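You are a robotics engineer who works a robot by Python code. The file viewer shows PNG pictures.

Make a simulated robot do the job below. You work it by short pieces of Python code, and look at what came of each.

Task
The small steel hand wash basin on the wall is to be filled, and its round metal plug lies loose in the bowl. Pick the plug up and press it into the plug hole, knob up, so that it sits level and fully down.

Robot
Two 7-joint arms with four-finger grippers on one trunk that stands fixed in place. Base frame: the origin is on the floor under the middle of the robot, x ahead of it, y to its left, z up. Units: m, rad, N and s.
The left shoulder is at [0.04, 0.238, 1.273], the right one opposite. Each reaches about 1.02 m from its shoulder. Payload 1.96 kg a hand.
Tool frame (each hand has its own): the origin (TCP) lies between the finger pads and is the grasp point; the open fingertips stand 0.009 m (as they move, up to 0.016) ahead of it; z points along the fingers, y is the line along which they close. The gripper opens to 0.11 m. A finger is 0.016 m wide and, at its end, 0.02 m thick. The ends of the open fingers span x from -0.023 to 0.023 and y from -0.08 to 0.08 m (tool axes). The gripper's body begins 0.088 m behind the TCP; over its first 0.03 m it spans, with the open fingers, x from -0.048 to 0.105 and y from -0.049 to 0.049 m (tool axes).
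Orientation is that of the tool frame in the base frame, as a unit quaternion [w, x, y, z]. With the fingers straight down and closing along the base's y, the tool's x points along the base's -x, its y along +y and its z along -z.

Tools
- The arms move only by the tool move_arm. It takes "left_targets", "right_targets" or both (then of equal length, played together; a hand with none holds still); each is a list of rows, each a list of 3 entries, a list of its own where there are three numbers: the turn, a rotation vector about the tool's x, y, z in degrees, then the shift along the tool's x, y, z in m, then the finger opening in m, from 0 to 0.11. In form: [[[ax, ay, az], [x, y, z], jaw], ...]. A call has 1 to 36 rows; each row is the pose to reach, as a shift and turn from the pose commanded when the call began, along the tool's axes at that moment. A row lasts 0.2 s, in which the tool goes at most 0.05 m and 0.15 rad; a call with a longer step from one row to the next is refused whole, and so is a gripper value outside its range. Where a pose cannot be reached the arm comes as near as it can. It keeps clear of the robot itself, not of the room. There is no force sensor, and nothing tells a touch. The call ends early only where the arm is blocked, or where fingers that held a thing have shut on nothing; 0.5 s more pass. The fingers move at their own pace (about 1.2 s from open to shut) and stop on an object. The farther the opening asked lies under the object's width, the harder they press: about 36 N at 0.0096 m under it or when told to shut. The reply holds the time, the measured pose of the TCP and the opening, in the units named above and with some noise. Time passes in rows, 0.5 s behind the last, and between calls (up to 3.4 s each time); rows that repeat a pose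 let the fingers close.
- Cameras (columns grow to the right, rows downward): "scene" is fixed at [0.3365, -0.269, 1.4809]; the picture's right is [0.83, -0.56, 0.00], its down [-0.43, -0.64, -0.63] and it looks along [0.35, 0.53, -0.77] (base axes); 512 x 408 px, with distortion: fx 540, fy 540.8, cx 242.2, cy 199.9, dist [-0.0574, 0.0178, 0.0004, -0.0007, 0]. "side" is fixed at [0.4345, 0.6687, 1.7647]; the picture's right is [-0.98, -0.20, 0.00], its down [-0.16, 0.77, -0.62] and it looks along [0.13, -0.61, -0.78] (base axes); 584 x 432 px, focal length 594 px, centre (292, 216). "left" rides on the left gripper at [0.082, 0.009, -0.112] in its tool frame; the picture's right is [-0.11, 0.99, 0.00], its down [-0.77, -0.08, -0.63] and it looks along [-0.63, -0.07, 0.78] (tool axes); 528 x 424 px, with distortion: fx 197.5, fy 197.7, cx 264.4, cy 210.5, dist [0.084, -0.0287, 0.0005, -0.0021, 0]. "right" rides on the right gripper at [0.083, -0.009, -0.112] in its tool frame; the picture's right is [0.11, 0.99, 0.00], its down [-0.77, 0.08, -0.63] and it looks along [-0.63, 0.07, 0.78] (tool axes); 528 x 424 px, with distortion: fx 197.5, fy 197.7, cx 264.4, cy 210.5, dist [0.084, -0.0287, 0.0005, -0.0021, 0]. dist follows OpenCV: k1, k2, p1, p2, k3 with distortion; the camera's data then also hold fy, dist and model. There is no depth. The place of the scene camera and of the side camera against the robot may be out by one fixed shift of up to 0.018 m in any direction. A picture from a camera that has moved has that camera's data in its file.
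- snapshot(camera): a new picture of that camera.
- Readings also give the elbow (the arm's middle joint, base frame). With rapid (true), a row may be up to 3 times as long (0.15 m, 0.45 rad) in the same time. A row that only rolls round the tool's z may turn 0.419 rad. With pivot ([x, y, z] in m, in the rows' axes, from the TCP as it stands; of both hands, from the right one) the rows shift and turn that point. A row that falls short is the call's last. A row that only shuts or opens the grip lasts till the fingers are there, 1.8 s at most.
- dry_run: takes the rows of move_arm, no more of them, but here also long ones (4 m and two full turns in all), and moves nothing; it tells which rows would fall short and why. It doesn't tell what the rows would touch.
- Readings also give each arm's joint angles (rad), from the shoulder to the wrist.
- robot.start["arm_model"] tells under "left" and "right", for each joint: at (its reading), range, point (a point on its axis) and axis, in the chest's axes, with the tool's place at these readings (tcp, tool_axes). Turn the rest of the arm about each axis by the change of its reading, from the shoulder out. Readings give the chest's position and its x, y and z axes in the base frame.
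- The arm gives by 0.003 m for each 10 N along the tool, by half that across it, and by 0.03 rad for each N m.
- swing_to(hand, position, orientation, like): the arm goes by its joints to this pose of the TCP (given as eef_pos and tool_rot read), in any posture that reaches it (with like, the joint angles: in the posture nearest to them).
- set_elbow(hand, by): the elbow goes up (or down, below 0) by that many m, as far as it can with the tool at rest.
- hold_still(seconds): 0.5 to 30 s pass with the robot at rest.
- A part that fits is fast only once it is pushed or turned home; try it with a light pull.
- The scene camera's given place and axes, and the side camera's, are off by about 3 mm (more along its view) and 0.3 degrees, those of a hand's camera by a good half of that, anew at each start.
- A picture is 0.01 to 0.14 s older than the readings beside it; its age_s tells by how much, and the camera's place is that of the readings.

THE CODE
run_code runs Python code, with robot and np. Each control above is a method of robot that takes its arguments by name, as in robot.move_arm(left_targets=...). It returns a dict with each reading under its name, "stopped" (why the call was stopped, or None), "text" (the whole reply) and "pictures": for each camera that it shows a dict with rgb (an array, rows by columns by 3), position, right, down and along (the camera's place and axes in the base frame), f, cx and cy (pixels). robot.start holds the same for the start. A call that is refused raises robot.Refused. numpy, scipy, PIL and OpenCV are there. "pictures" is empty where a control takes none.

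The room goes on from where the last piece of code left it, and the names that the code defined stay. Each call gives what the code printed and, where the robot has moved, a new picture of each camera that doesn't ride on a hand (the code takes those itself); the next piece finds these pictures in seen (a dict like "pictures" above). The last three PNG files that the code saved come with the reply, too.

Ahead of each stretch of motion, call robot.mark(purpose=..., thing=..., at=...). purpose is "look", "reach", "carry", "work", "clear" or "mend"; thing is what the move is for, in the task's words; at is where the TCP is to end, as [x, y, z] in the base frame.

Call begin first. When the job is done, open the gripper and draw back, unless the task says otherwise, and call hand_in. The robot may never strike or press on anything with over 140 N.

Request:
begin()

```text
The code runs in /workdir/runs/start0.
clock: 0.0
left_eef_pos: [0.4895, 0.294, 1.0399]
left_tool_rot: [0.0, -0.085, 0.996, -0.001]
left_grip_width: 0.1099
left_joint angles: [1.318, 0.963, -1.253, 2.114, 2.253, -2.157, 2.042]
left_elbow: [0.3125, 0.5844, 1.2133]
right_eef_pos: [0.5717, -0.1645, 1.0207]
right_tool_rot: [0.0, -0.084, 0.996, 0.0]
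right_grip_width: 0.11
right_joint angles: [1.695, 0.614, -1.815, 1.834, 2.121, -1.649, 1.527]
right_elbow: [0.4175, -0.4673, 1.3128]
chest position: [0.001, -0.0002, 1.2726]
chest axes: [[1.0, 0.0, 0.0], [0.0, 1.0, 0.0], [0.0, 0.0, 1.0]]
at 0 s; pictures: scene, side
```

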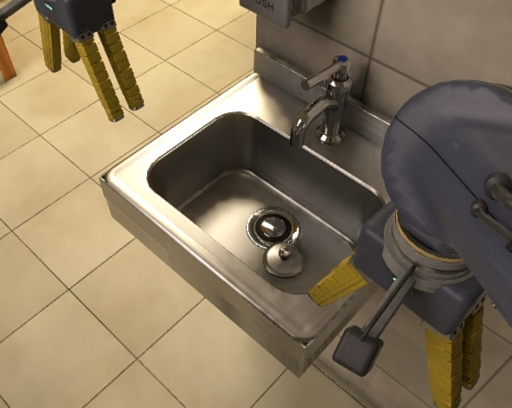

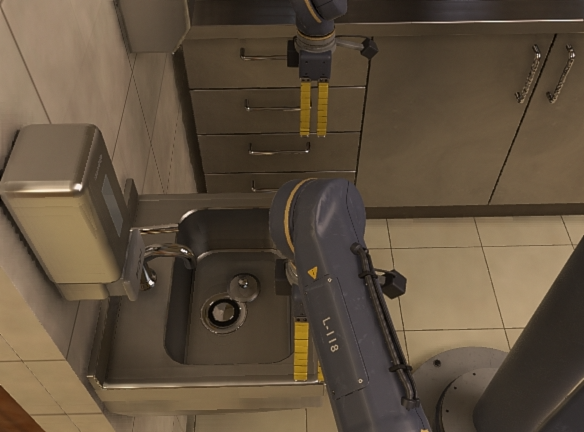

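```python
import cv2, json
from PIL import Image
print(robot.start.keys())
print(robot.start['arm_model'])
P=robot.start['pictures']
for k,v in P.items():
    print(k,{a:b for a,b in v.items() if a!='rgb'})
def crop(p,box,s,name):
    im=Image.fromarray(np.asarray(p['rgb']).astype(np.uint8)).crop(box)
    im=im.resize((im.width*s,im.height*s),Image.BICUBIC); im.save(name)
crop(P['scene'],(230,190,330,290),9,'a.png')
crop(P['side'],(185,255,275,345),10,'b.png')
r=robot.snapshot(camera='right'); l=robot.snapshot(camera='left')
Image.fromarray(np.hstack([l['pictures']['left']['rgb'],r['pictures']['right']['rgb']])).save('c.png')
print(r['text'])
print({a:b for a,b in r['pictures']['right'].items() if a!='rgb'})
```

```text
dict_keys(['stopped', 'text', 'clock', 'left_eef_pos', 'left_tool_rot', 'left_grip_width', 'left_joint angles', 'left_elbow', 'right_eef_pos', 'right_tool_rot', 'right_grip_width', 'right_joint angles', 'right_elbow', 'chest position', 'chest axes', 'pictures', 'arm_model'])
{'left': {'at': [1.3179, 0.96395, -1.25245, 2.11307, 2.25392, -2.15793, 2.04273], 'range': [[-1.15192, 2.96706], [-0.40143, 2.56563], [-2.56563, 2.56563], [0.03491, 2.51327], [-2.86234, 2.86234], [-2.86234, 2.86234], [-3.00197, 3.00197]], 'point': [[0.04, 0.1611, 0.0], [0.04, 0.2383, 0.0], [0.1133, 0.3474, -0.0189], [0.3119, 0.5839, -0.0596], [0.3889, 0.5004, -0.0435], [0.4892, 0.293, -0.0047], [0.4892, 0.2929, -0.0597]], 'axis': [[0.0, -1.0, 0.0], [0.2502, 0.0, 0.9682], [-0.5521, -0.8215, 0.1427], [0.0114, -0.1785, -0.9839], [-0.4291, 0.8878, -0.1661], [-0.8274, 0.2568, 0.4994], [-0.0008, 0.0006, 1.0]], 'slides': [False, False, False, False, False, False, False], 'tcp': [0.4894, 0.2928, -0.2326], 'tool_axes': [[-0.9854, -0.1704, -0.0006], [-0.1704, 0.9854, -0.0007], [0.0008, -0.0006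, -1.0]]}, 'right': {'at': [1.69489, 0.61505, -1.81444, 1.83399, 2.12092, -1.65003, 1.52786], 'range': [[-1.15192, 2.96706], [-0.40143, 2.56563], [-2.56563, 2.56563], [0.03491, 2.51327], [-2.86234, 2.86234], [-2.86234, 2.86234], [-3.00197, 3.00197]], 'point': [[0.04, -0.1611, 0.0], [0.04, -0.2383, 0.0], [0.1476, -0.3149, 0.0134], [0.418, -0.4674, 0.0391], [0.4879, -0.3784, 0.0199], [0.5707, -0.1646, -0.0246], [0.5707, -0.1646, -0.0796]], 'axis': [[0.0, -1.0, 0.0], [0.1237, 0.0, -0.9923], [0.8105, -0.577, 0.101], [0.0181, 0.1971, 0.9802], [0.3544, 0.9154, -0.1906], [0.8592, 0.1097, -0.4998], [0.0004, 0.0, -1.0]], 'slides': [False, False, False, False, False, False, False], 'tcp': [0.5708, -0.1646, -0.2525], 'tool_axes': [[-0.9856, -0.169, -0.0004], [-0.169, 0.9856, -0.0001], [0.0004, 0.0, -1.0]]}}
scene {'position': array([ 0.3365, -0.269 ,  1.4809]), 'right': array([ 0.8288, -0.5596,  0.    ]), 'down': array([-0.4327, -0.6408, -0.6342]), 'along': array([ 0.3549,  0.5256, -0.7732]), 'f': 540.0, 'cx': 242.2, 'cy': 199.9, 'fy': 540.8, 'dist': array([-0.0574,  0.0178,  0.0004, -0.0007,  0.    ]), 'model': 'radial', 'age_s': 0.114}
right {'position': array([ 0.4917, -0.1873,  1.1322]), 'right': array([-0.2737,  0.9618,  0.002 ]), 'down': array([0.746 , 0.2109, 0.6317]), 'along': array([ 0.6072,  0.1744, -0.7752]), 'f': 197.5, 'cx': 264.4, 'cy': 210.5, 'fy': 197.7, 'dist': array([ 0.084 , -0.0287,  0.0005, -0.0021,  0.    ]), 'model': 'radial', 'age_s': 0.117}
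left {'position': array([0.407 , 0.2874, 1.1537]), 'right': array([-6.370e-02,  9.979e-01, -5.000e-04]), 'down': array([0.7747, 0.0498, 0.6303]), 'along': array([ 0.6291,  0.0398, -0.7763]), 'f': 197.5, 'cx': 264.4, 'cy': 210.5, 'fy': 197.7, 'dist': array([ 0.084 , -0.0287,  0.0005, -0.0021,  0.    ]), 'model': 'radial', 'age_s': 0.121}
side {'position': array([0.4345, 0.6687, 1.7647]), 'right': array([-0.9793, -0.2022,  0.    ]), 'down': array([-0.1582,  0.7661, -0.6229]), 'along': array([ 0.126 , -0.6101, -0.7823]), 'f': 593.5, 'cx': 292.0, 'cy': 216.0, 'age_s': 0.126}
taken
{'position': array([ 0.4917, -0.1873,  1.1322]), 'right': array([-0.2737,  0.9618,  0.002 ]), 'down': array([0.746 , 0.2109, 0.6317]), 'along': array([ 0.6072,  0.1744, -0.7752]), 'f': 197.5, 'cx': 264.4, 'cy': 210.5, 'fy': 197.7, 'dist': array([ 0.084 , -0.0287,  0.0005, -0.0021,  0.    ]), 'model': 'radial', 'age_s': 0.117}
at 0 s; pictures: a.png, b.png, c.png
```

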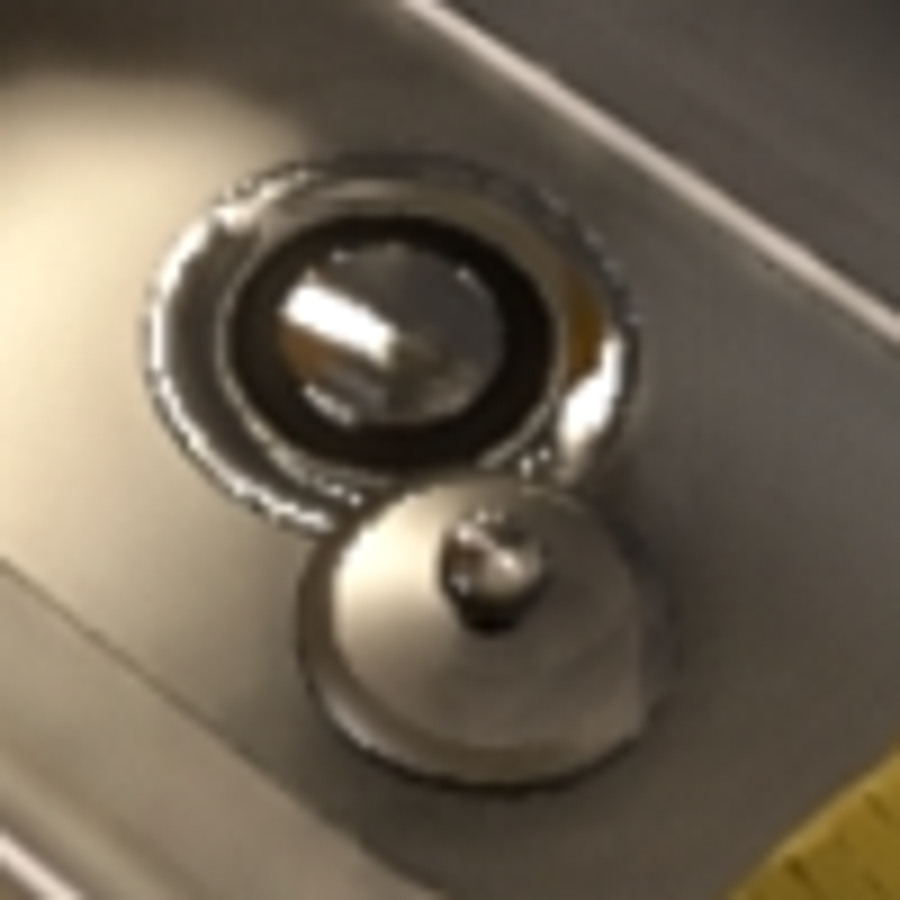

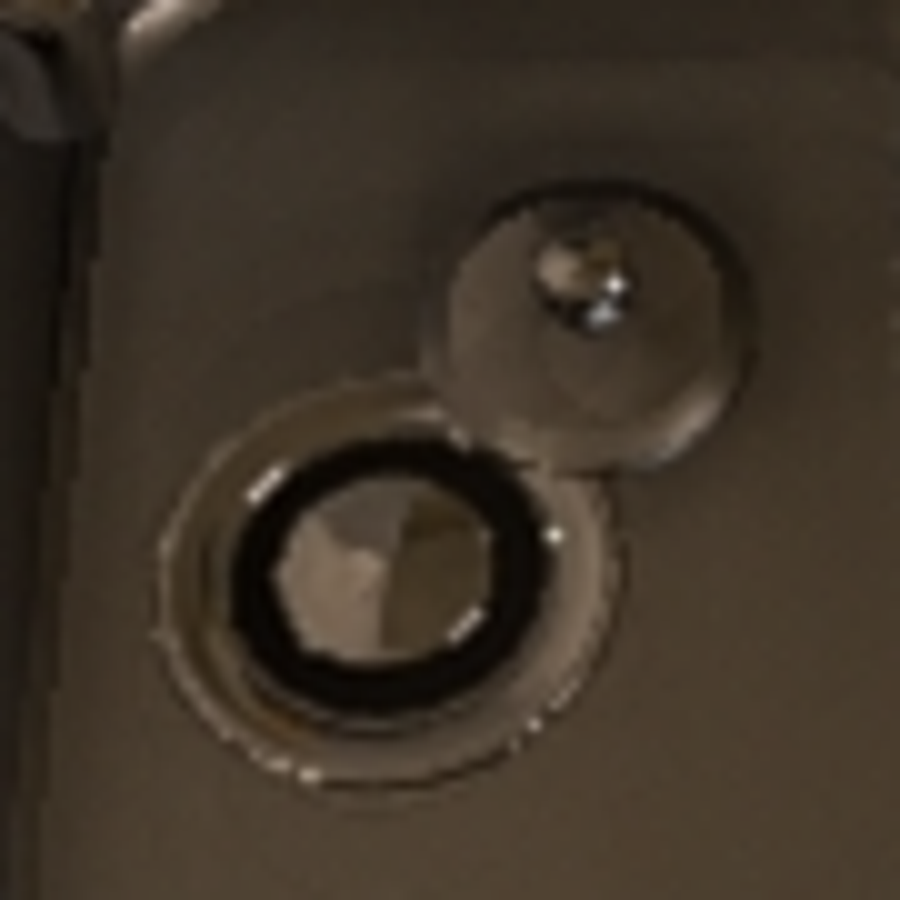

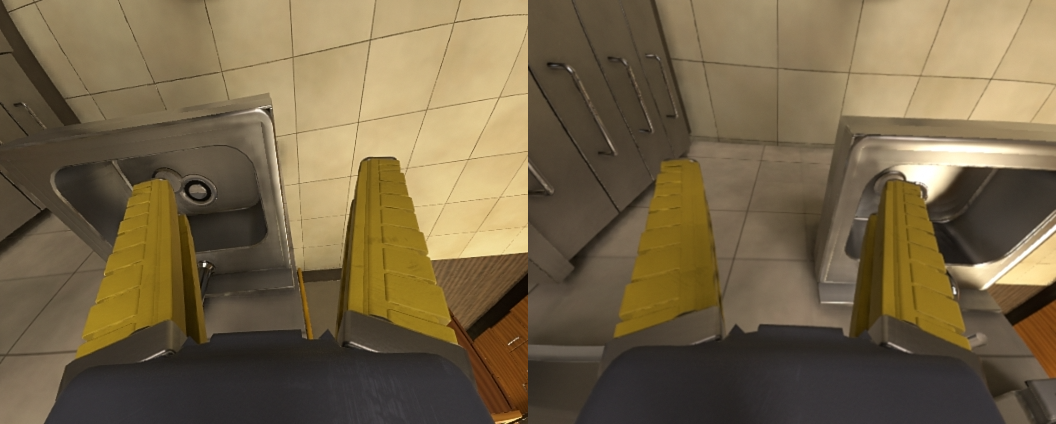

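```python
from scipy.spatial.transform import Rotation as Rot
from scipy.optimize import least_squares
def KD(p):
    K=np.array([[p['f'],0,p['cx']],[0,p.get('fy',p['f']),p['cy']],[0,0,1.]]); return K,np.array(p.get('dist',np.zeros(5)),float)
def camR(p):
    R=np.array([p['right'],p['down'],p['along']],float)
    u,s,vt=np.linalg.svd(R); return u@vt
def ray(p,uv):
    K,D=KD(p); n=cv2.undistortPointsIter(np.array([[uv]],float),K,D,None,None,(3,100,1e-9))[0,0]
    d=camR(p).T@np.array([n[0],n[1],1]); return np.array(p['position'],float),d/np.linalg.norm(d)
def proj(p,X):
    K,D=KD(p); X=np.atleast_2d(X); Y=(X-p['position'])@camR(p).T
    return cv2.projectPoints(Y,np.zeros(3),np.zeros(3),K,D)[0][:,0]
def tri(obs):
    A=np.zeros((3,3));b=np.zeros(3);rs=[]
    for p,uv in obs:
        o,d=ray(p,uv);M=np.eye(3)-np.outer(d,d);A+=M;b+=M@o;rs.append((o,M))
    X=np.linalg.solve(A,b); return X,[round(float(np.linalg.norm(M@(X-o))),4) for o,M in rs]
def onz(p,uv,z):
    o,d=ray(p,uv); return o+d*(z-o[2])/d[2]
np.set_printoptions(precision=4,suppress=True)
S,D_,L0,R0=P['scene'],P['side'],l['pictures']['left'],r['pictures']['right']
sc=lambda x,y:(230+x/9-.5,190+y/9-.5); sd=lambda x,y:(185+x/10-.5,255+y/10-.5)
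print('drain',tri([(S,sc(392,345)),(D_,sd(388,578))]))
print('knob',tri([(S,sc(492,560)),(D_,sd(582,272))]))
print('plug',tri([(S,sc(487,630)),(D_,sd(587,325))]))
crop(S,(80,0,420,390),3,'a.png')
crop(D_,(0,100,340,430),3,'b.png')
crop(L0,(30,80,330,320),4,'c.png')
```

```text
drain (array([0.677 , 0.143 , 0.7599]), [0.0006, 0.0006])
knob (array([0.6529, 0.0827, 0.7834]), [0.0004, 0.0004])
plug (array([0.6532, 0.082 , 0.7624]), [0.0007, 0.0007])
at 0 s; pictures: a.png, b.png, c.png
```

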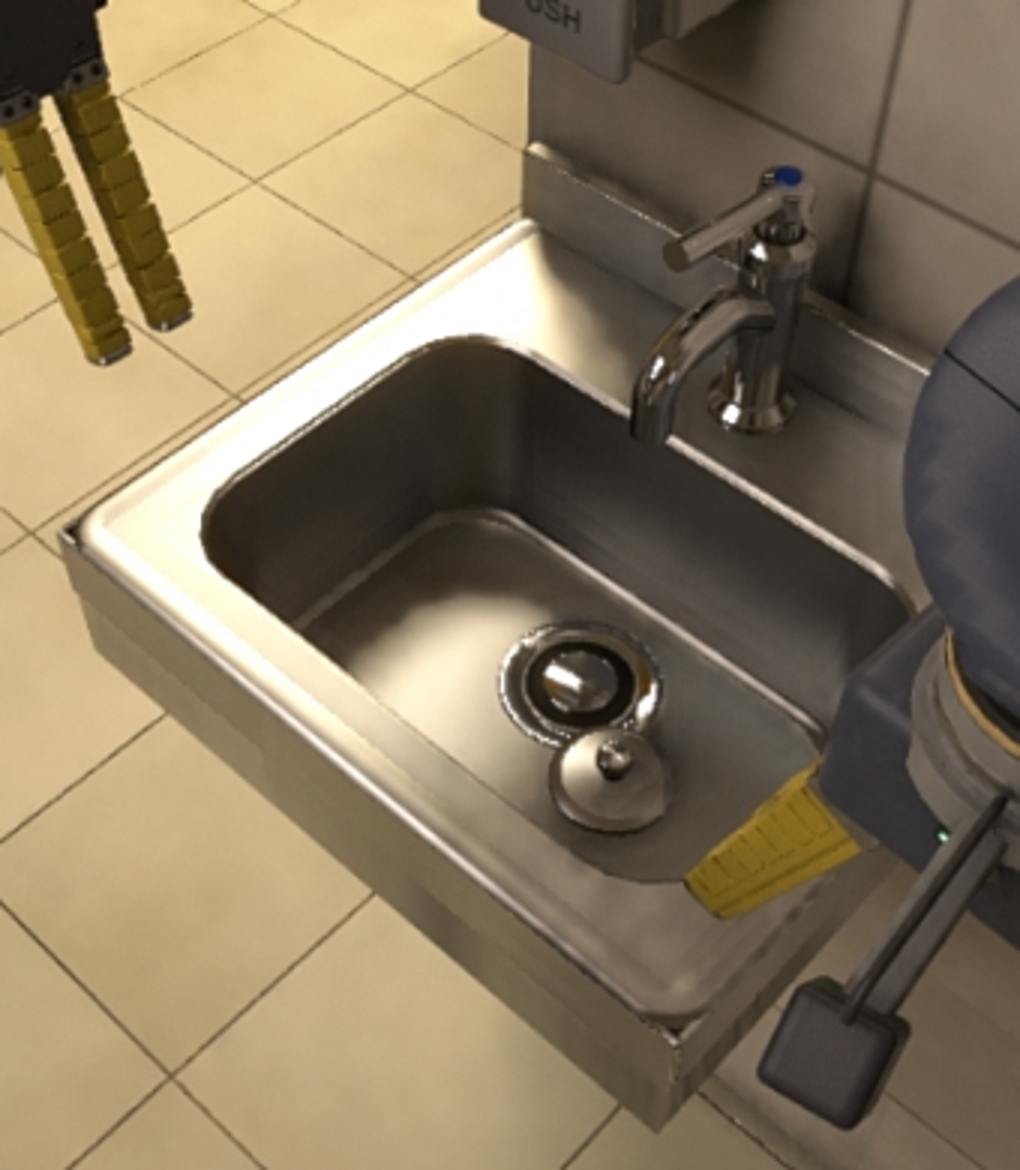

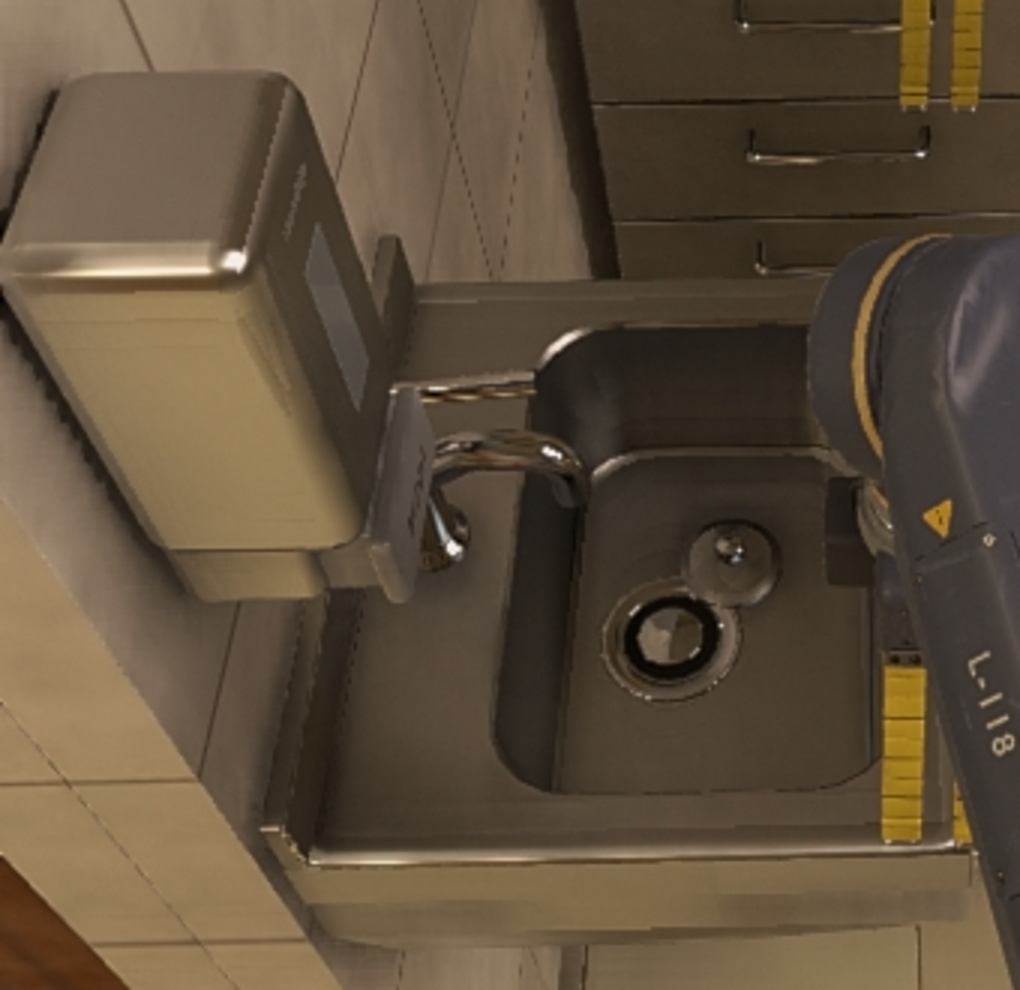

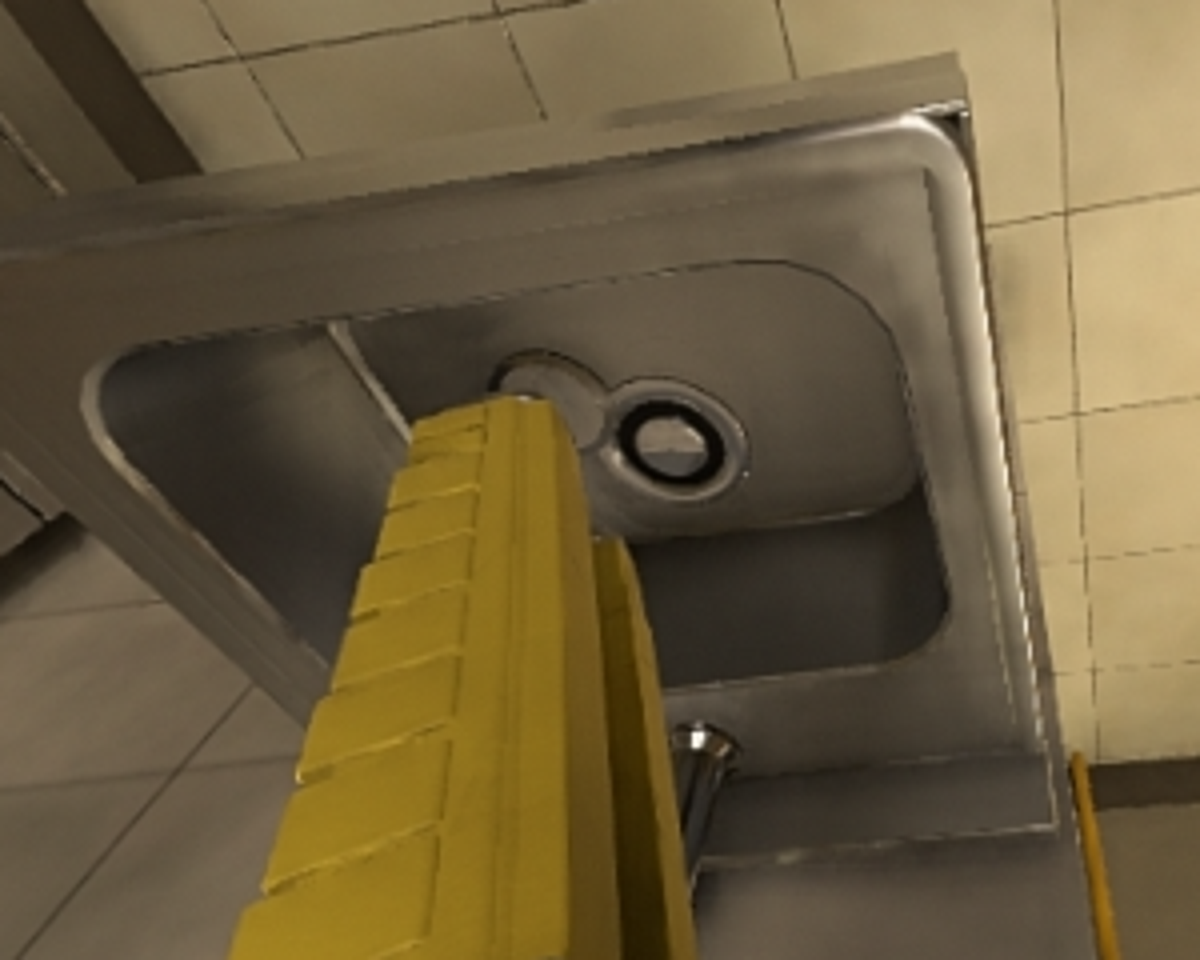

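```python
s3=lambda x,y:(80+x/3-.5,y/3-.5); d3=lambda x,y:(x/3-.5,100+y/3-.5); l4=lambda x,y:(30+x/4-.5,80+y/4-.5)
print('spout tip',tri([(S,s3(650,437)),(D_,d3(572,497))]))
print('lever tip',tri([(S,s3(677,256)),(D_,d3(536,384))]))
print('tap base',tri([(S,s3(752,405)),(D_,d3(432,540))]))
print('front left corner',tri([(S,s3(64,532)),(D_,d3(972,850))]))
print('back left splash top',tri([(S,s3(530,148)),(D_,d3(283,829))]))
for n,uv in dict(fr=s3(678,1040),bl=s3(527,220),bowl_f=s3(430,738),bowl_l=s3(320,420),bowl_b=s3(760,490),bowl_b2=s3(570,382),bowl_f2=s3(260,595)).items(): print(n,onz(S,uv,0.88))
print('drain w/ left cam',tri([(S,sc(392,345)),(L0,l4(671,441))]), tri([(D_,sd(388,578)),(L0,l4(671,441))]))
print(proj(L0,np.array([0.677,0.143,0.76])),l4(671,441))
crop(D_,(280,0,390,150),7,'a.png')
crop(S,(20,0,170,140),7,'b.png')
crop(R0,(270,100,528,330),4,'c.png')
```

```text
spout tip (array([0.7172, 0.1522, 0.9225]), [0.001, 0.001])
lever tip (array([0.722 , 0.1537, 1.0294]), [0.0001, 0.0001])
tap base (array([0.8033, 0.1717, 0.8814]), [0.0004, 0.0004])
front left corner (array([0.4618, 0.2943, 0.8806]), [0.0, 0.0])
back left splash top (array([0.7972, 0.3722, 0.9282]), [0.0013, 0.0013])
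fr [ 0.5494 -0.0876  0.88  ]
bl [0.796 0.37  0.88 ]
bowl_f [0.5463 0.0883 0.88  ]
bowl_l [0.6079 0.2918 0.88  ]
bowl_b [0.7681 0.1226 0.88  ]
bowl_b2 [0.7346 0.2415 0.88  ]
bowl_f2 [0.5234 0.2042 0.88  ]
drain w/ left cam (array([0.6776, 0.1451, 0.7555]), [0.0008, 0.0008]) (array([0.6774, 0.1434, 0.7565]), [0.0022, 0.0022])
[[195.8233 190.8517]] (197.25, 189.75)
at 0 s; pictures: a.png, b.png, c.png
```

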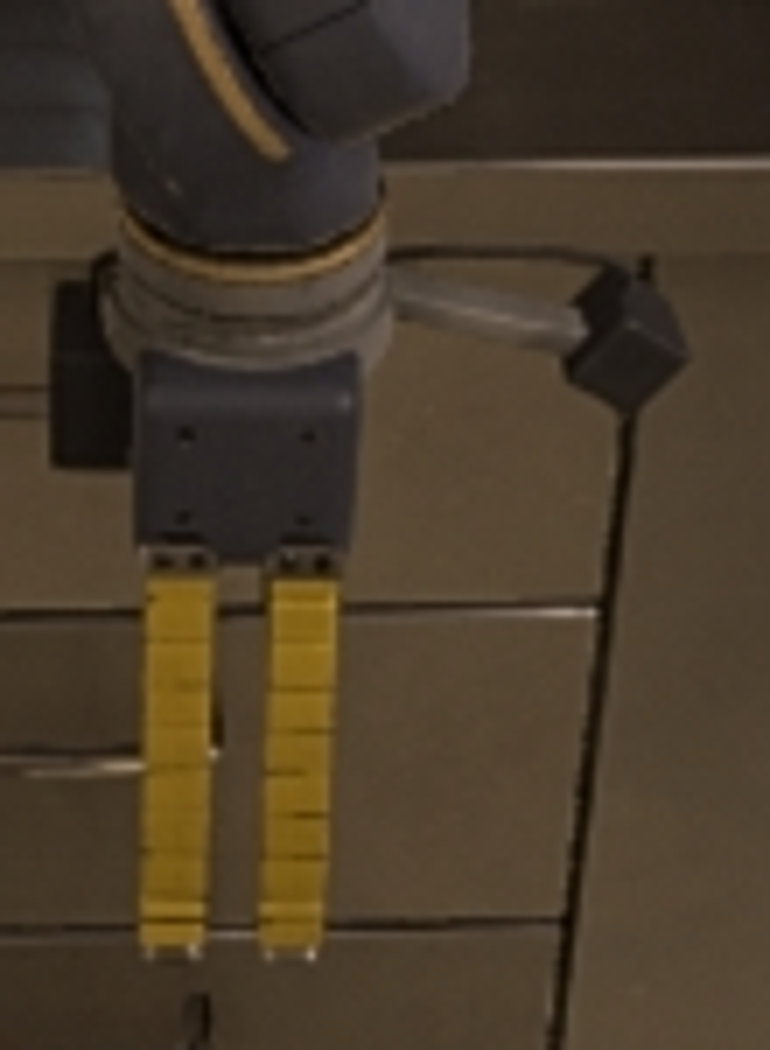

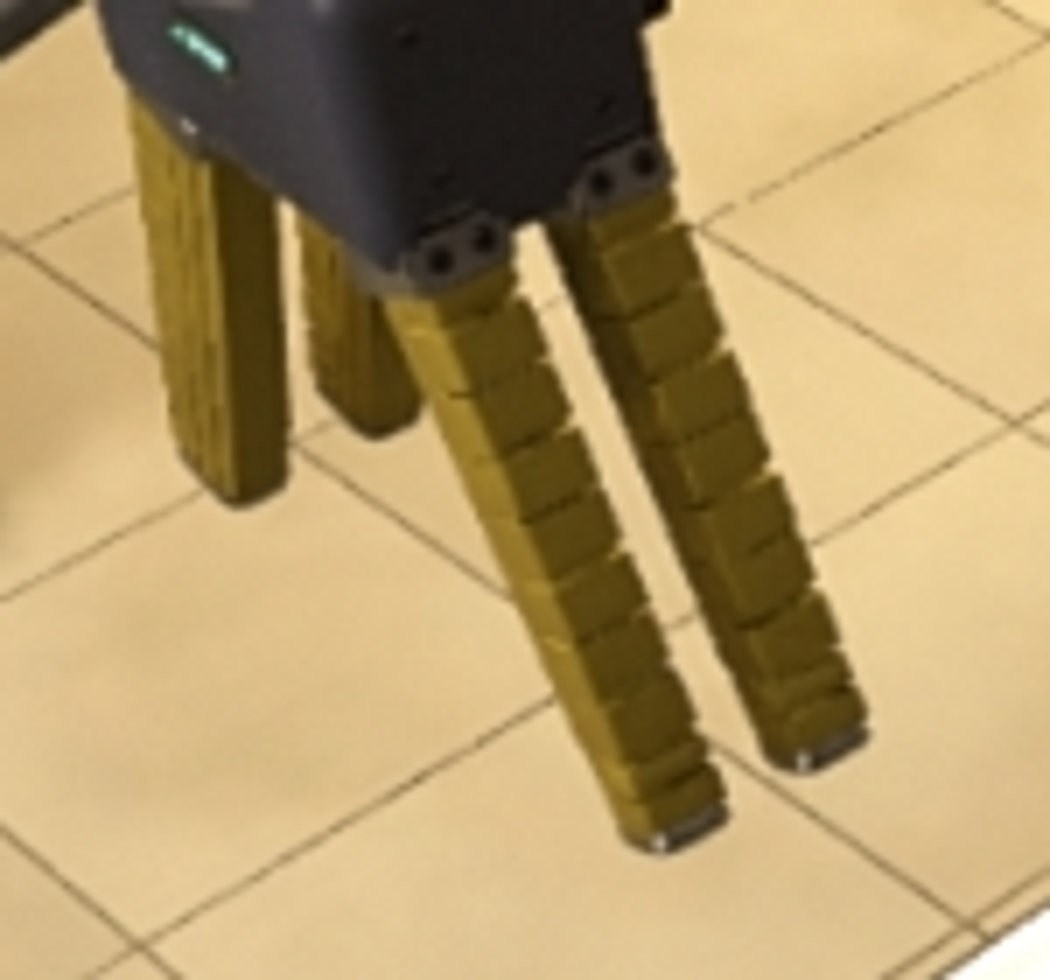

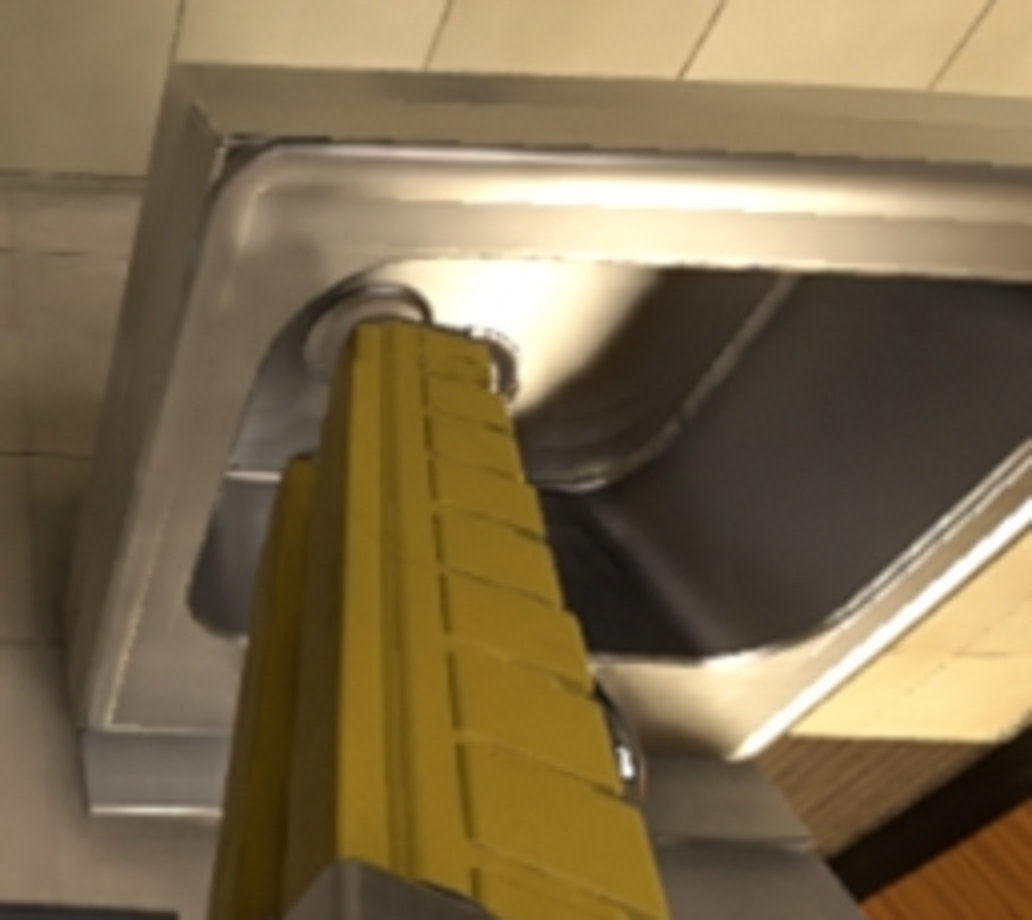

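```python
r4=lambda x,y:(270+x/4-.5,100+y/4-.5)
feats=[[('S',s3(64,532)),('D',d3(972,850)),('L',l4(965,105))],
[('S',s3(678,1040)),('R',r4(222,140))],
[('S',s3(530,148)),('D',d3(283,829)),('L',l4(1055,828))],
[('D',d3(397,237)),('R',r4(90,810))],
[('S',sc(392,345)),('D',sd(388,578)),('L',l4(671,441))]]
def shifted(p,s):
    q=dict(p); q['position']=np.array(p['position'])+s; return q
def res(x):
    C=dict(S=shifted(S,x[:3]),D=shifted(D_,x[:3]),L=L0,R=R0);o=[]
    for i,f in enumerate(feats):
        for c,uv in f: o+=list(proj(C[c],x[3+3*i:6+3*i])[0]-uv)
    return np.array(o)
C0=dict(S=S,D=D_,L=L0,R=R0)
x0=np.concatenate([np.zeros(3)]+[tri([(C0[c],uv) for c,uv in f])[0] for f in feats])
so=least_squares(res,x0);print(so.x.reshape(-1,3));print(so.fun.round(1))
def pose(st,h):
    q=st[h+'_tool_rot'];return np.array(st[h+'_eef_pos']),Rot.from_quat([q[1],q[2],q[3],q[0]]).as_matrix()
from PIL import ImageDraw
def overlay(p,box,s,name,curves):
    im=Image.fromarray(np.asarray(p['rgb']).astype(np.uint8)).crop(box)
    im=im.resize((im.width*s,im.height*s),Image.BICUBIC);d=ImageDraw.Draw(im)
    for X,col in curves:
        uv=(proj(p,X)+.5-np.array(box[:2]))*s
        if len(uv)==1: d.ellipse([uv[0,0]-2,uv[0,1]-2,uv[0,0]+2,uv[0,1]+2],fill=col)
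        else: d.line([tuple(a) for a in uv],fill=col)
    im.save(name)
th=np.linspace(0,2*np.pi,49)
def circ(c,r,R=np.eye(3)): return np.array(c)+(np.c_[r*np.cos(th),r*np.sin(th),0*th])@R.T
cur=[]
for h in('left','right'):
    p,R=pose(robot.start,h)
    for z,rr in((-0.14,0.037),(-0.17,0.037),(-0.228,0.05),(-0.26,0.05)): cur.append((circ(p+R[:,2]*z,rr,R),'red'))
    for z in(-0.088,-0.135): cur.append((p+np.array([[.028,.049,z],[.028,-.049,z],[-.028,-.049,z],[-.028,.049,z],[.028,.049,z]])@R.T,'cyan'))
    z=.009;cur.append((p+np.array([[.023,.08,z],[.023,-.08,z],[-.023,-.08,z],[-.023,.08,z],[.023,.08,z]])@R.T,'lime'))
    cur.append((p+np.array([[-.048,0,-.11],[-.048,0,-.16]])@R.T,'yellow'))
    cur.append((p+np.array([[.082,0,-.112],[.105,0,-.112],[.105,0,-.14]])@R.T,'yellow'))
sh=so.x[:3]
overlay(shifted(S,sh),(290,60,512,408),3,'a.png',cur)
overlay(shifted(D_,sh),(250,0,430,400),3,'b.png',cur)
overlay(shifted(S,sh),(0,0,170,140),6,'c.png',cur)
```

```text
[[ 0.0012  0.0027 -0.0056]
 [ 0.4634  0.298   0.8749]
 [ 0.5621 -0.0753  0.8403]
 [ 0.7982  0.3747  0.923 ]
 [ 0.8883 -0.0114  0.9193]
 [ 0.6779  0.1454  0.7544]]
[-0.1 -0.5 -0.4  0.6 -0.8 -0.3 -0.   0.7  0.4  0.6 -0.7  0.3 -0.7 -0.6
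  0.2 -0.3 -0.  -0.   0.  -0.   0.3 -0.   0.4  0.   0.3  0.2]
at 0 s; pictures: a.png, b.png, c.png
```

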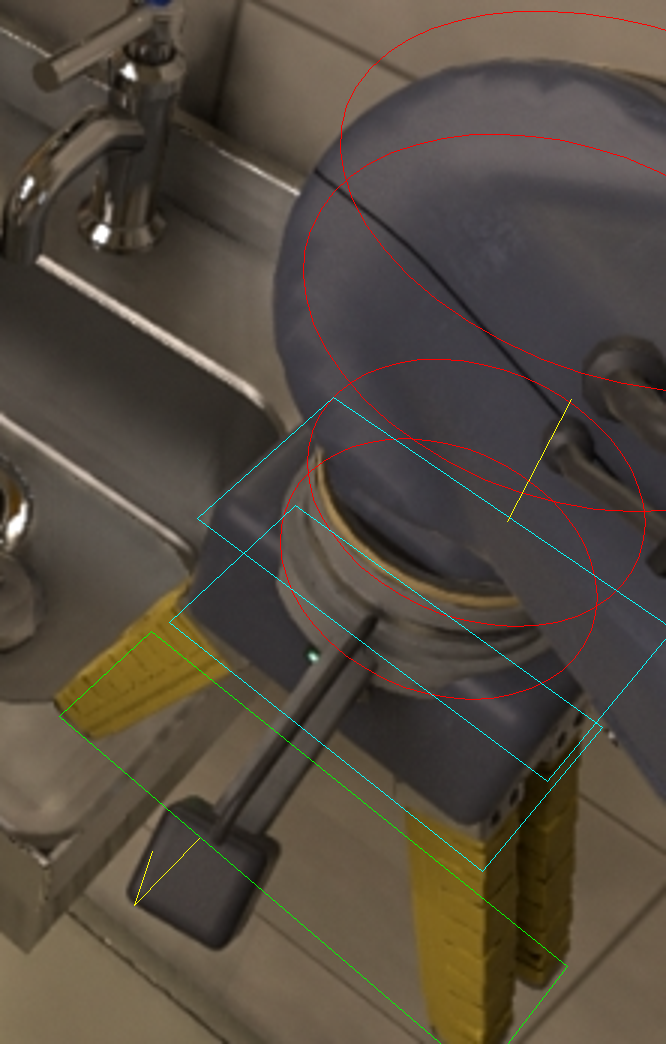

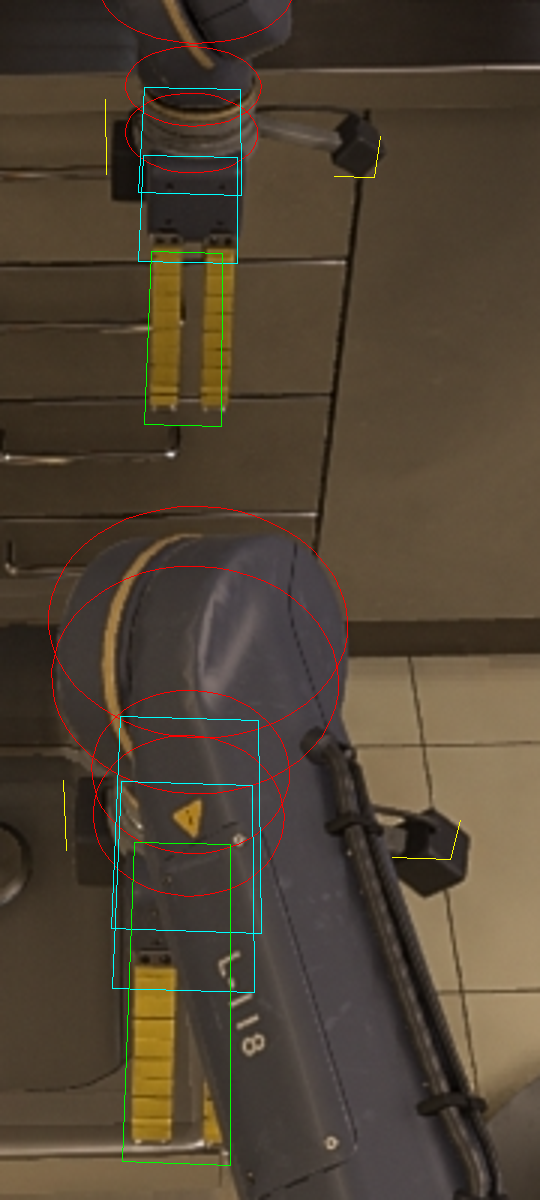

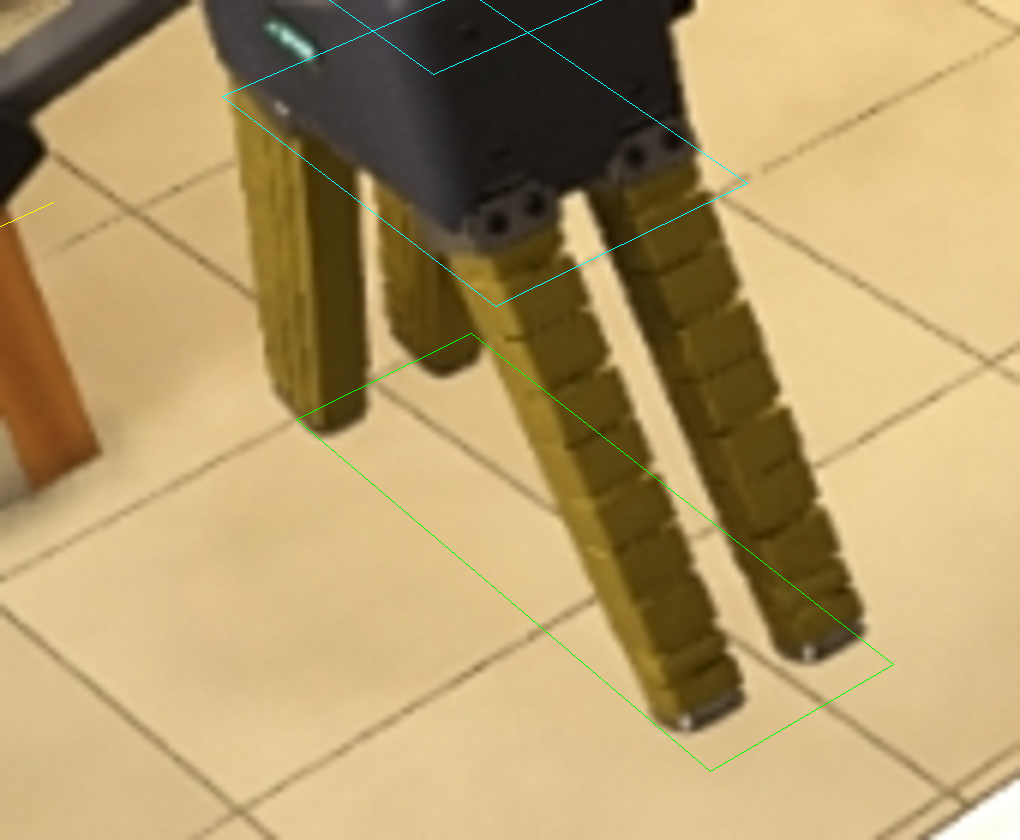

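```python
Ss,Ds=shifted(S,sh),shifted(D_,sh)
drain=np.array([0.6779,0.1454,0.7544]);knob=np.array([0.6541,0.0854,0.778])
ang=np.radians(13.0);U=np.array([np.cos(ang),np.sin(ang),0]);V=np.array([-U[1],U[0],0]);Z=np.array([0,0,1.])
B=lambda u,v,z: drain*[1,1,0]+U*u+V*v+Z*z
sp=[B(.042,0,z) for z in np.linspace(.922,.94,4)]+[B(.072-.03*np.cos(a),0,.94+.03*np.sin(a)) for a in np.linspace(0,np.pi/2,8)]+[B(u,0,.97) for u in np.linspace(.072,.13,8)]
tap=[(p,.012) for p in sp]+[(B(u,0,1.024),.008) for u in np.linspace(.048,.13,12)]+[(B(.13,0,z),.022) for z in np.linspace(.87,1.03,12)]
TP=np.array([t[0] for t in tap]);TR=np.array([t[1] for t in tap])
def boxpts(a,b,n=7):
    g=np.meshgrid(*[np.linspace(a[i],b[i],n) for i in range(3)]);return np.c_[[x.ravel() for x in g]].T
def handmodel(cy):
    H=[(boxpts([-.028,-.049,-.135],[.028,.049,-.088],9),0),(boxpts([-.048,-.025,-.15],[-.028,.025,-.1]),0),(boxpts([-.023,-.045,-.088],[.023,.045,0]),0)]
    for z in np.linspace(-.19,-.135,7):H.append((circ([0,0,z],.038),0))
    H+= [(np.array([[0,0,-.228]]),.056),(np.array([[.09,cy,-.122]]),.021),(np.linspace([.037,0,-.15],[.09,cy,-.135],6),.008)]
    return np.vstack([h[0] for h in H]),np.concatenate([np.full(len(h[0]),h[1]) for h in H])
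HP,HR=handmodel(-.009)
def clear(p,R):
    W=p+HP@R.T
    dt=(np.linalg.norm(W[:,None]-TP[None],axis=2)-TR-HR[:,None]).min()
    u=(W-drain)@U+.028;v=(W-drain)@V
    q=np.c_[abs(u)-.112+.045,abs(v)-.16+.045]
    ins=-(np.linalg.norm(np.maximum(q,0),axis=1)+np.minimum(q.max(1),0)-.045)
    dz=W[:,2]-.876
    db=np.where(dz>0,np.hypot(np.maximum(ins,0),dz),np.where(ins>0,ins,np.maximum(ins,dz)))-HR
    return dt,db.min()
Rdown=np.diag([-1.,1,-1])
def Rof(yaw,lean,side=0): # yaw about base z (deg); lean>0: wrist toward camera side
    return Rot.from_euler('z',yaw,degrees=True).as_matrix()@Rdown@Rot.from_euler('y',-lean,degrees=True).as_matrix()@Rot.from_euler('x',side,degrees=True).as_matrix()
print(Rof(0,15))
for lean in(6,8,10,12,15,18):
    print('lean',lean)
    for yaw in(-45,-30,-15,0,13,30,45,60,75):
        R=Rof(yaw,lean)
        print('  ',yaw,'drain',np.round(clear(drain+[0,0,.024],R),3),'pick',np.round(clear(knob+[0,0,.006],R),3))
rim=np.array([B(-.028+su*(.112-.045)+.045*np.cos(a),sv*(.16-.045)+.045*np.sin(a),.872) for su,sv,a0 in((1,1,0),(-1,1,90),(-1,-1,180),(1,-1,270),(1,1,0)) for a in np.radians(np.linspace(a0,a0+90,8))])
cur=[(rim,'red'),(np.array(sp),'cyan'),(TP[20:32],'cyan')]
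overlay(Ss,(80,0,420,390),3,'a.png',cur);overlay(Ds,(0,100,340,430),3,'b.png',cur)
```

```text
[[-0.9659  0.      0.2588]
 [ 0.      1.      0.    ]
 [-0.2588  0.     -0.9659]]
lean 6
   -45 drain [-0.001  0.033] pick [0.034 0.025]
   -30 drain [-0.008  0.037] pick [0.032 0.009]
   -15 drain [-0.006  0.027] pick [0.035 0.001]
   0 drain [-0.004  0.02 ] pick [ 0.042 -0.001]
   13 drain [-0.003  0.019] pick [ 0.041 -0.001]
   30 drain [-0.003  0.026] pick [0.045 0.001]
   45 drain [-0.008  0.039] pick [0.049 0.008]
   60 drain [-0.006  0.035] pick [0.047 0.011]
   75 drain [-0.003  0.032] pick [0.042 0.002]
lean 8
   -45 drain [-0.001  0.034] pick [0.034 0.022]
   -30 drain [-0.007  0.036] pick [0.033 0.004]
   -15 drain [-0.002  0.022] pick [ 0.038 -0.004]
   0 drain [0.001 0.015] pick [ 0.045 -0.005]
   13 drain [0.002 0.015] pick [ 0.045 -0.005]
   30 drain [0.001 0.022] pick [ 0.049 -0.004]
   45 drain [-0.003  0.035] pick [0.053 0.003]
   60 drain [-0.006  0.036] pick [0.051 0.006]
   75 drain [0.    0.033] pick [ 0.046 -0.002]
lean 10
   -45 drain [-0.001  0.034] pick [0.034 0.019]
   -30 drain [-0.003  0.033] pick [ 0.035 -0.   ]
   -15 drain [0.002 0.018] pick [ 0.041 -0.008]
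   0 drain [0.005 0.011] pick [ 0.048 -0.008]
   13 drain [0.006 0.01 ] pick [ 0.048 -0.008]
   30 drain [0.005 0.017] pick [ 0.054 -0.008]
   45 drain [0.    0.031] pick [ 0.058 -0.002]
   60 drain [-0.004  0.036] pick [0.055 0.001]
   75 drain [0.    0.034] pick [ 0.05  -0.007]
lean 12
   -45 drain [-0.001  0.034] pick [0.034 0.016]
   -30 drain [0.   0.03] pick [ 0.037 -0.004]
   -15 drain [0.006 0.015] pick [ 0.044 -0.012]
   0 drain [0.01  0.007] pick [ 0.051 -0.012]
   13 drain [0.011 0.006] pick [ 0.052 -0.012]
   30 drain [0.01  0.013] pick [ 0.058 -0.012]
   45 drain [0.005 0.028] pick [ 0.062 -0.007]
   60 drain [-0.001  0.036] pick [ 0.059 -0.004]
   75 drain [0.    0.034] pick [ 0.054 -0.012]
lean 15
   -45 drain [0.003 0.034] pick [0.034 0.012]
   -30 drain [0.007 0.026] pick [ 0.04 -0.01]
   -15 drain [0.014 0.01 ] pick [ 0.05  -0.018]
   0 drain [0.017 0.002] pick [ 0.055 -0.018]
   13 drain [0.018 0.   ] pick [ 0.058 -0.018]
   30 drain [0.016 0.008] pick [ 0.063 -0.018]
   45 drain [0.012 0.023] pick [ 0.067 -0.014]
   60 drain [0.006 0.036] pick [ 0.065 -0.01 ]
   75 drain [0.003 0.03 ] pick [ 0.059 -0.018]
lean 18
   -45 drain [0.009 0.034] pick [0.035 0.009]
   -30 drain [0.014 0.023] pick [ 0.044 -0.014]
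   -15 drain [0.02  0.006] pick [ 0.055 -0.025]
   0 drain [ 0.023 -0.003] pick [ 0.06  -0.025]
   13 drain [ 0.024 -0.004] pick [ 0.063 -0.025]
   30 drain [0.023 0.004] pick [ 0.069 -0.025]
   45 drain [0.018 0.019] pick [ 0.073 -0.019]
   60 drain [0.012 0.036] pick [ 0.071 -0.015]
   75 drain [0.008 0.026] pick [ 0.065 -0.025]
at 0 s; pictures: a.png, b.png
```

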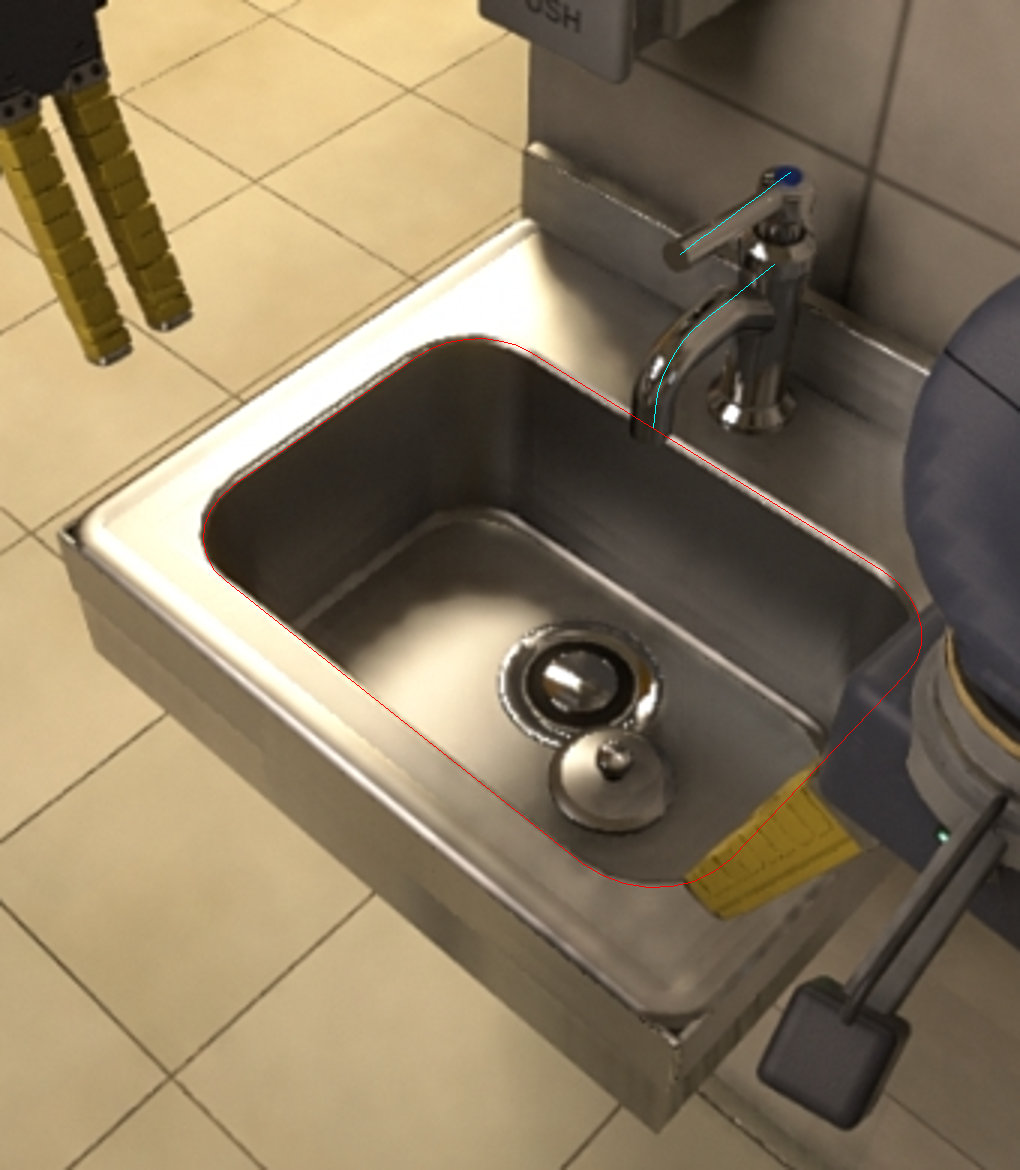

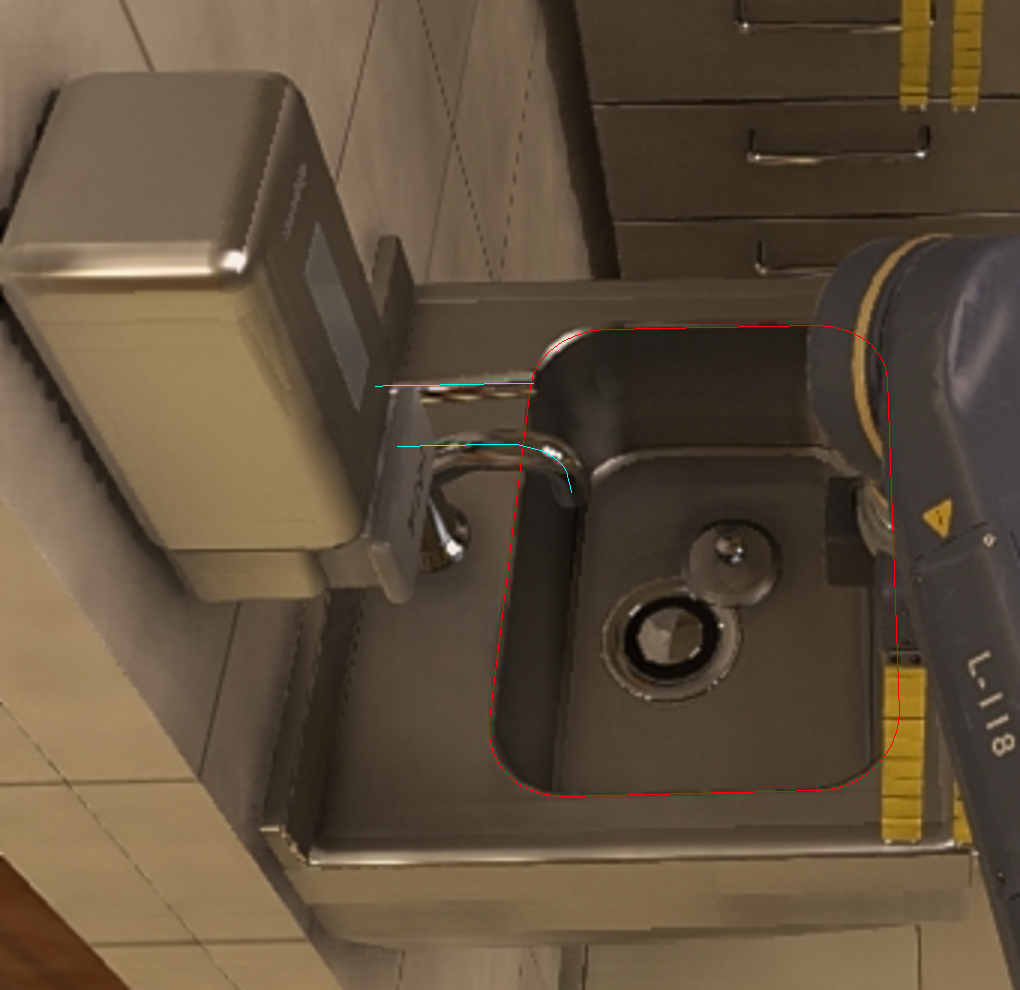

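```python
from scipy.spatial.transform import Slerp
from scipy.interpolate import CubicSpline, PchipInterpolator
HP,HR=handmodel(.009)
cmd=list(pose(robot.start,'left'));cmdjaw=0.11
def rows_from(poses,jaws):
    p0,R0_=cmd
    return [[Rot.from_matrix(R0_.T@R).as_rotvec(degrees=True).tolist(),(R0_.T@(p-p0)).tolist(),float(j)] for (p,R),j in zip(poses,jaws)]
def ease(n):
    t=np.arange(1,n+1)/n; return t*t*(3-2*t)
def path(p1,R1,n,via=()):
    s=ease(n);C=[cmd[0]]+list(via)+[p1];k=len(C)-1
    from math import comb
    sl=Slerp([0,1],Rot.from_matrix([cmd[1],R1]))
    return [(sum(comb(k,i)*t**i*(1-t)**(k-i)*np.array(C[i]) for i in range(k+1)),sl(min(t,1)).as_matrix()) for t in s]
def go(poses,jaws):
    global cmdjaw,last
    if np.isscalar(jaws): jaws=[jaws]*len(poses)
    last=robot.move_arm(left_targets=rows_from(poses,jaws))
    cmd[0],cmd[1]=poses[-1];cmdjaw=jaws[-1]
    p,R=pose(last,'left')
    print('stopped',last['stopped'],'meas',p,'err mm',(p-cmd[0])*1e3,'rot err deg',Rot.from_matrix(R@cmd[1].T).as_rotvec(degrees=True),'jaw',last['left_grip_width'],'elbow',last['left_elbow'])
    return last
Rg=Rof(-50,13)
pre=knob-Rg[:,2]*0.05
ps=path(pre,Rg,14,via=[pre-Rg[:,2]*0.10])
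for p,R in ps: print(p,np.round(clear(p,R),3))
print(robot.dry_run(left_targets=rows_from(ps+[(knob,Rg),(knob+[0,0,.03],Rg),(drain+[0,0,.05],Rof(-10,13)),(drain+[0,0,.01],Rof(-10,13))],[.05]*18))['text'])
```

```text
[0.4936 0.2887 1.0365] [0.214 0.16 ]
[0.5049 0.2743 1.0271] [0.198 0.151]
[0.5215 0.2532 1.0128] [0.178 0.136]
[0.5411 0.228  0.9947] [0.155 0.117]
[0.5619 0.2015 0.974 ] [0.129 0.098]
[0.5821 0.1758 0.9516] [0.101 0.076]
[0.6003 0.1526 0.9287] [0.074 0.056]
[0.6156 0.1332 0.9063] [0.053 0.042]
[0.6275 0.1181 0.8851] [0.04  0.037]
[0.6361 0.1074 0.8661] [0.035 0.04 ]
[0.6417 0.1004 0.85  ] [0.031 0.042]
[0.6449 0.0964 0.8376] [0.032 0.042]
[0.6464 0.0946 0.8296] [0.033 0.042]
[0.6469 0.094  0.8267] [0.033 0.042]
every row is in reach
at 0 s; pictures: scene, side
```

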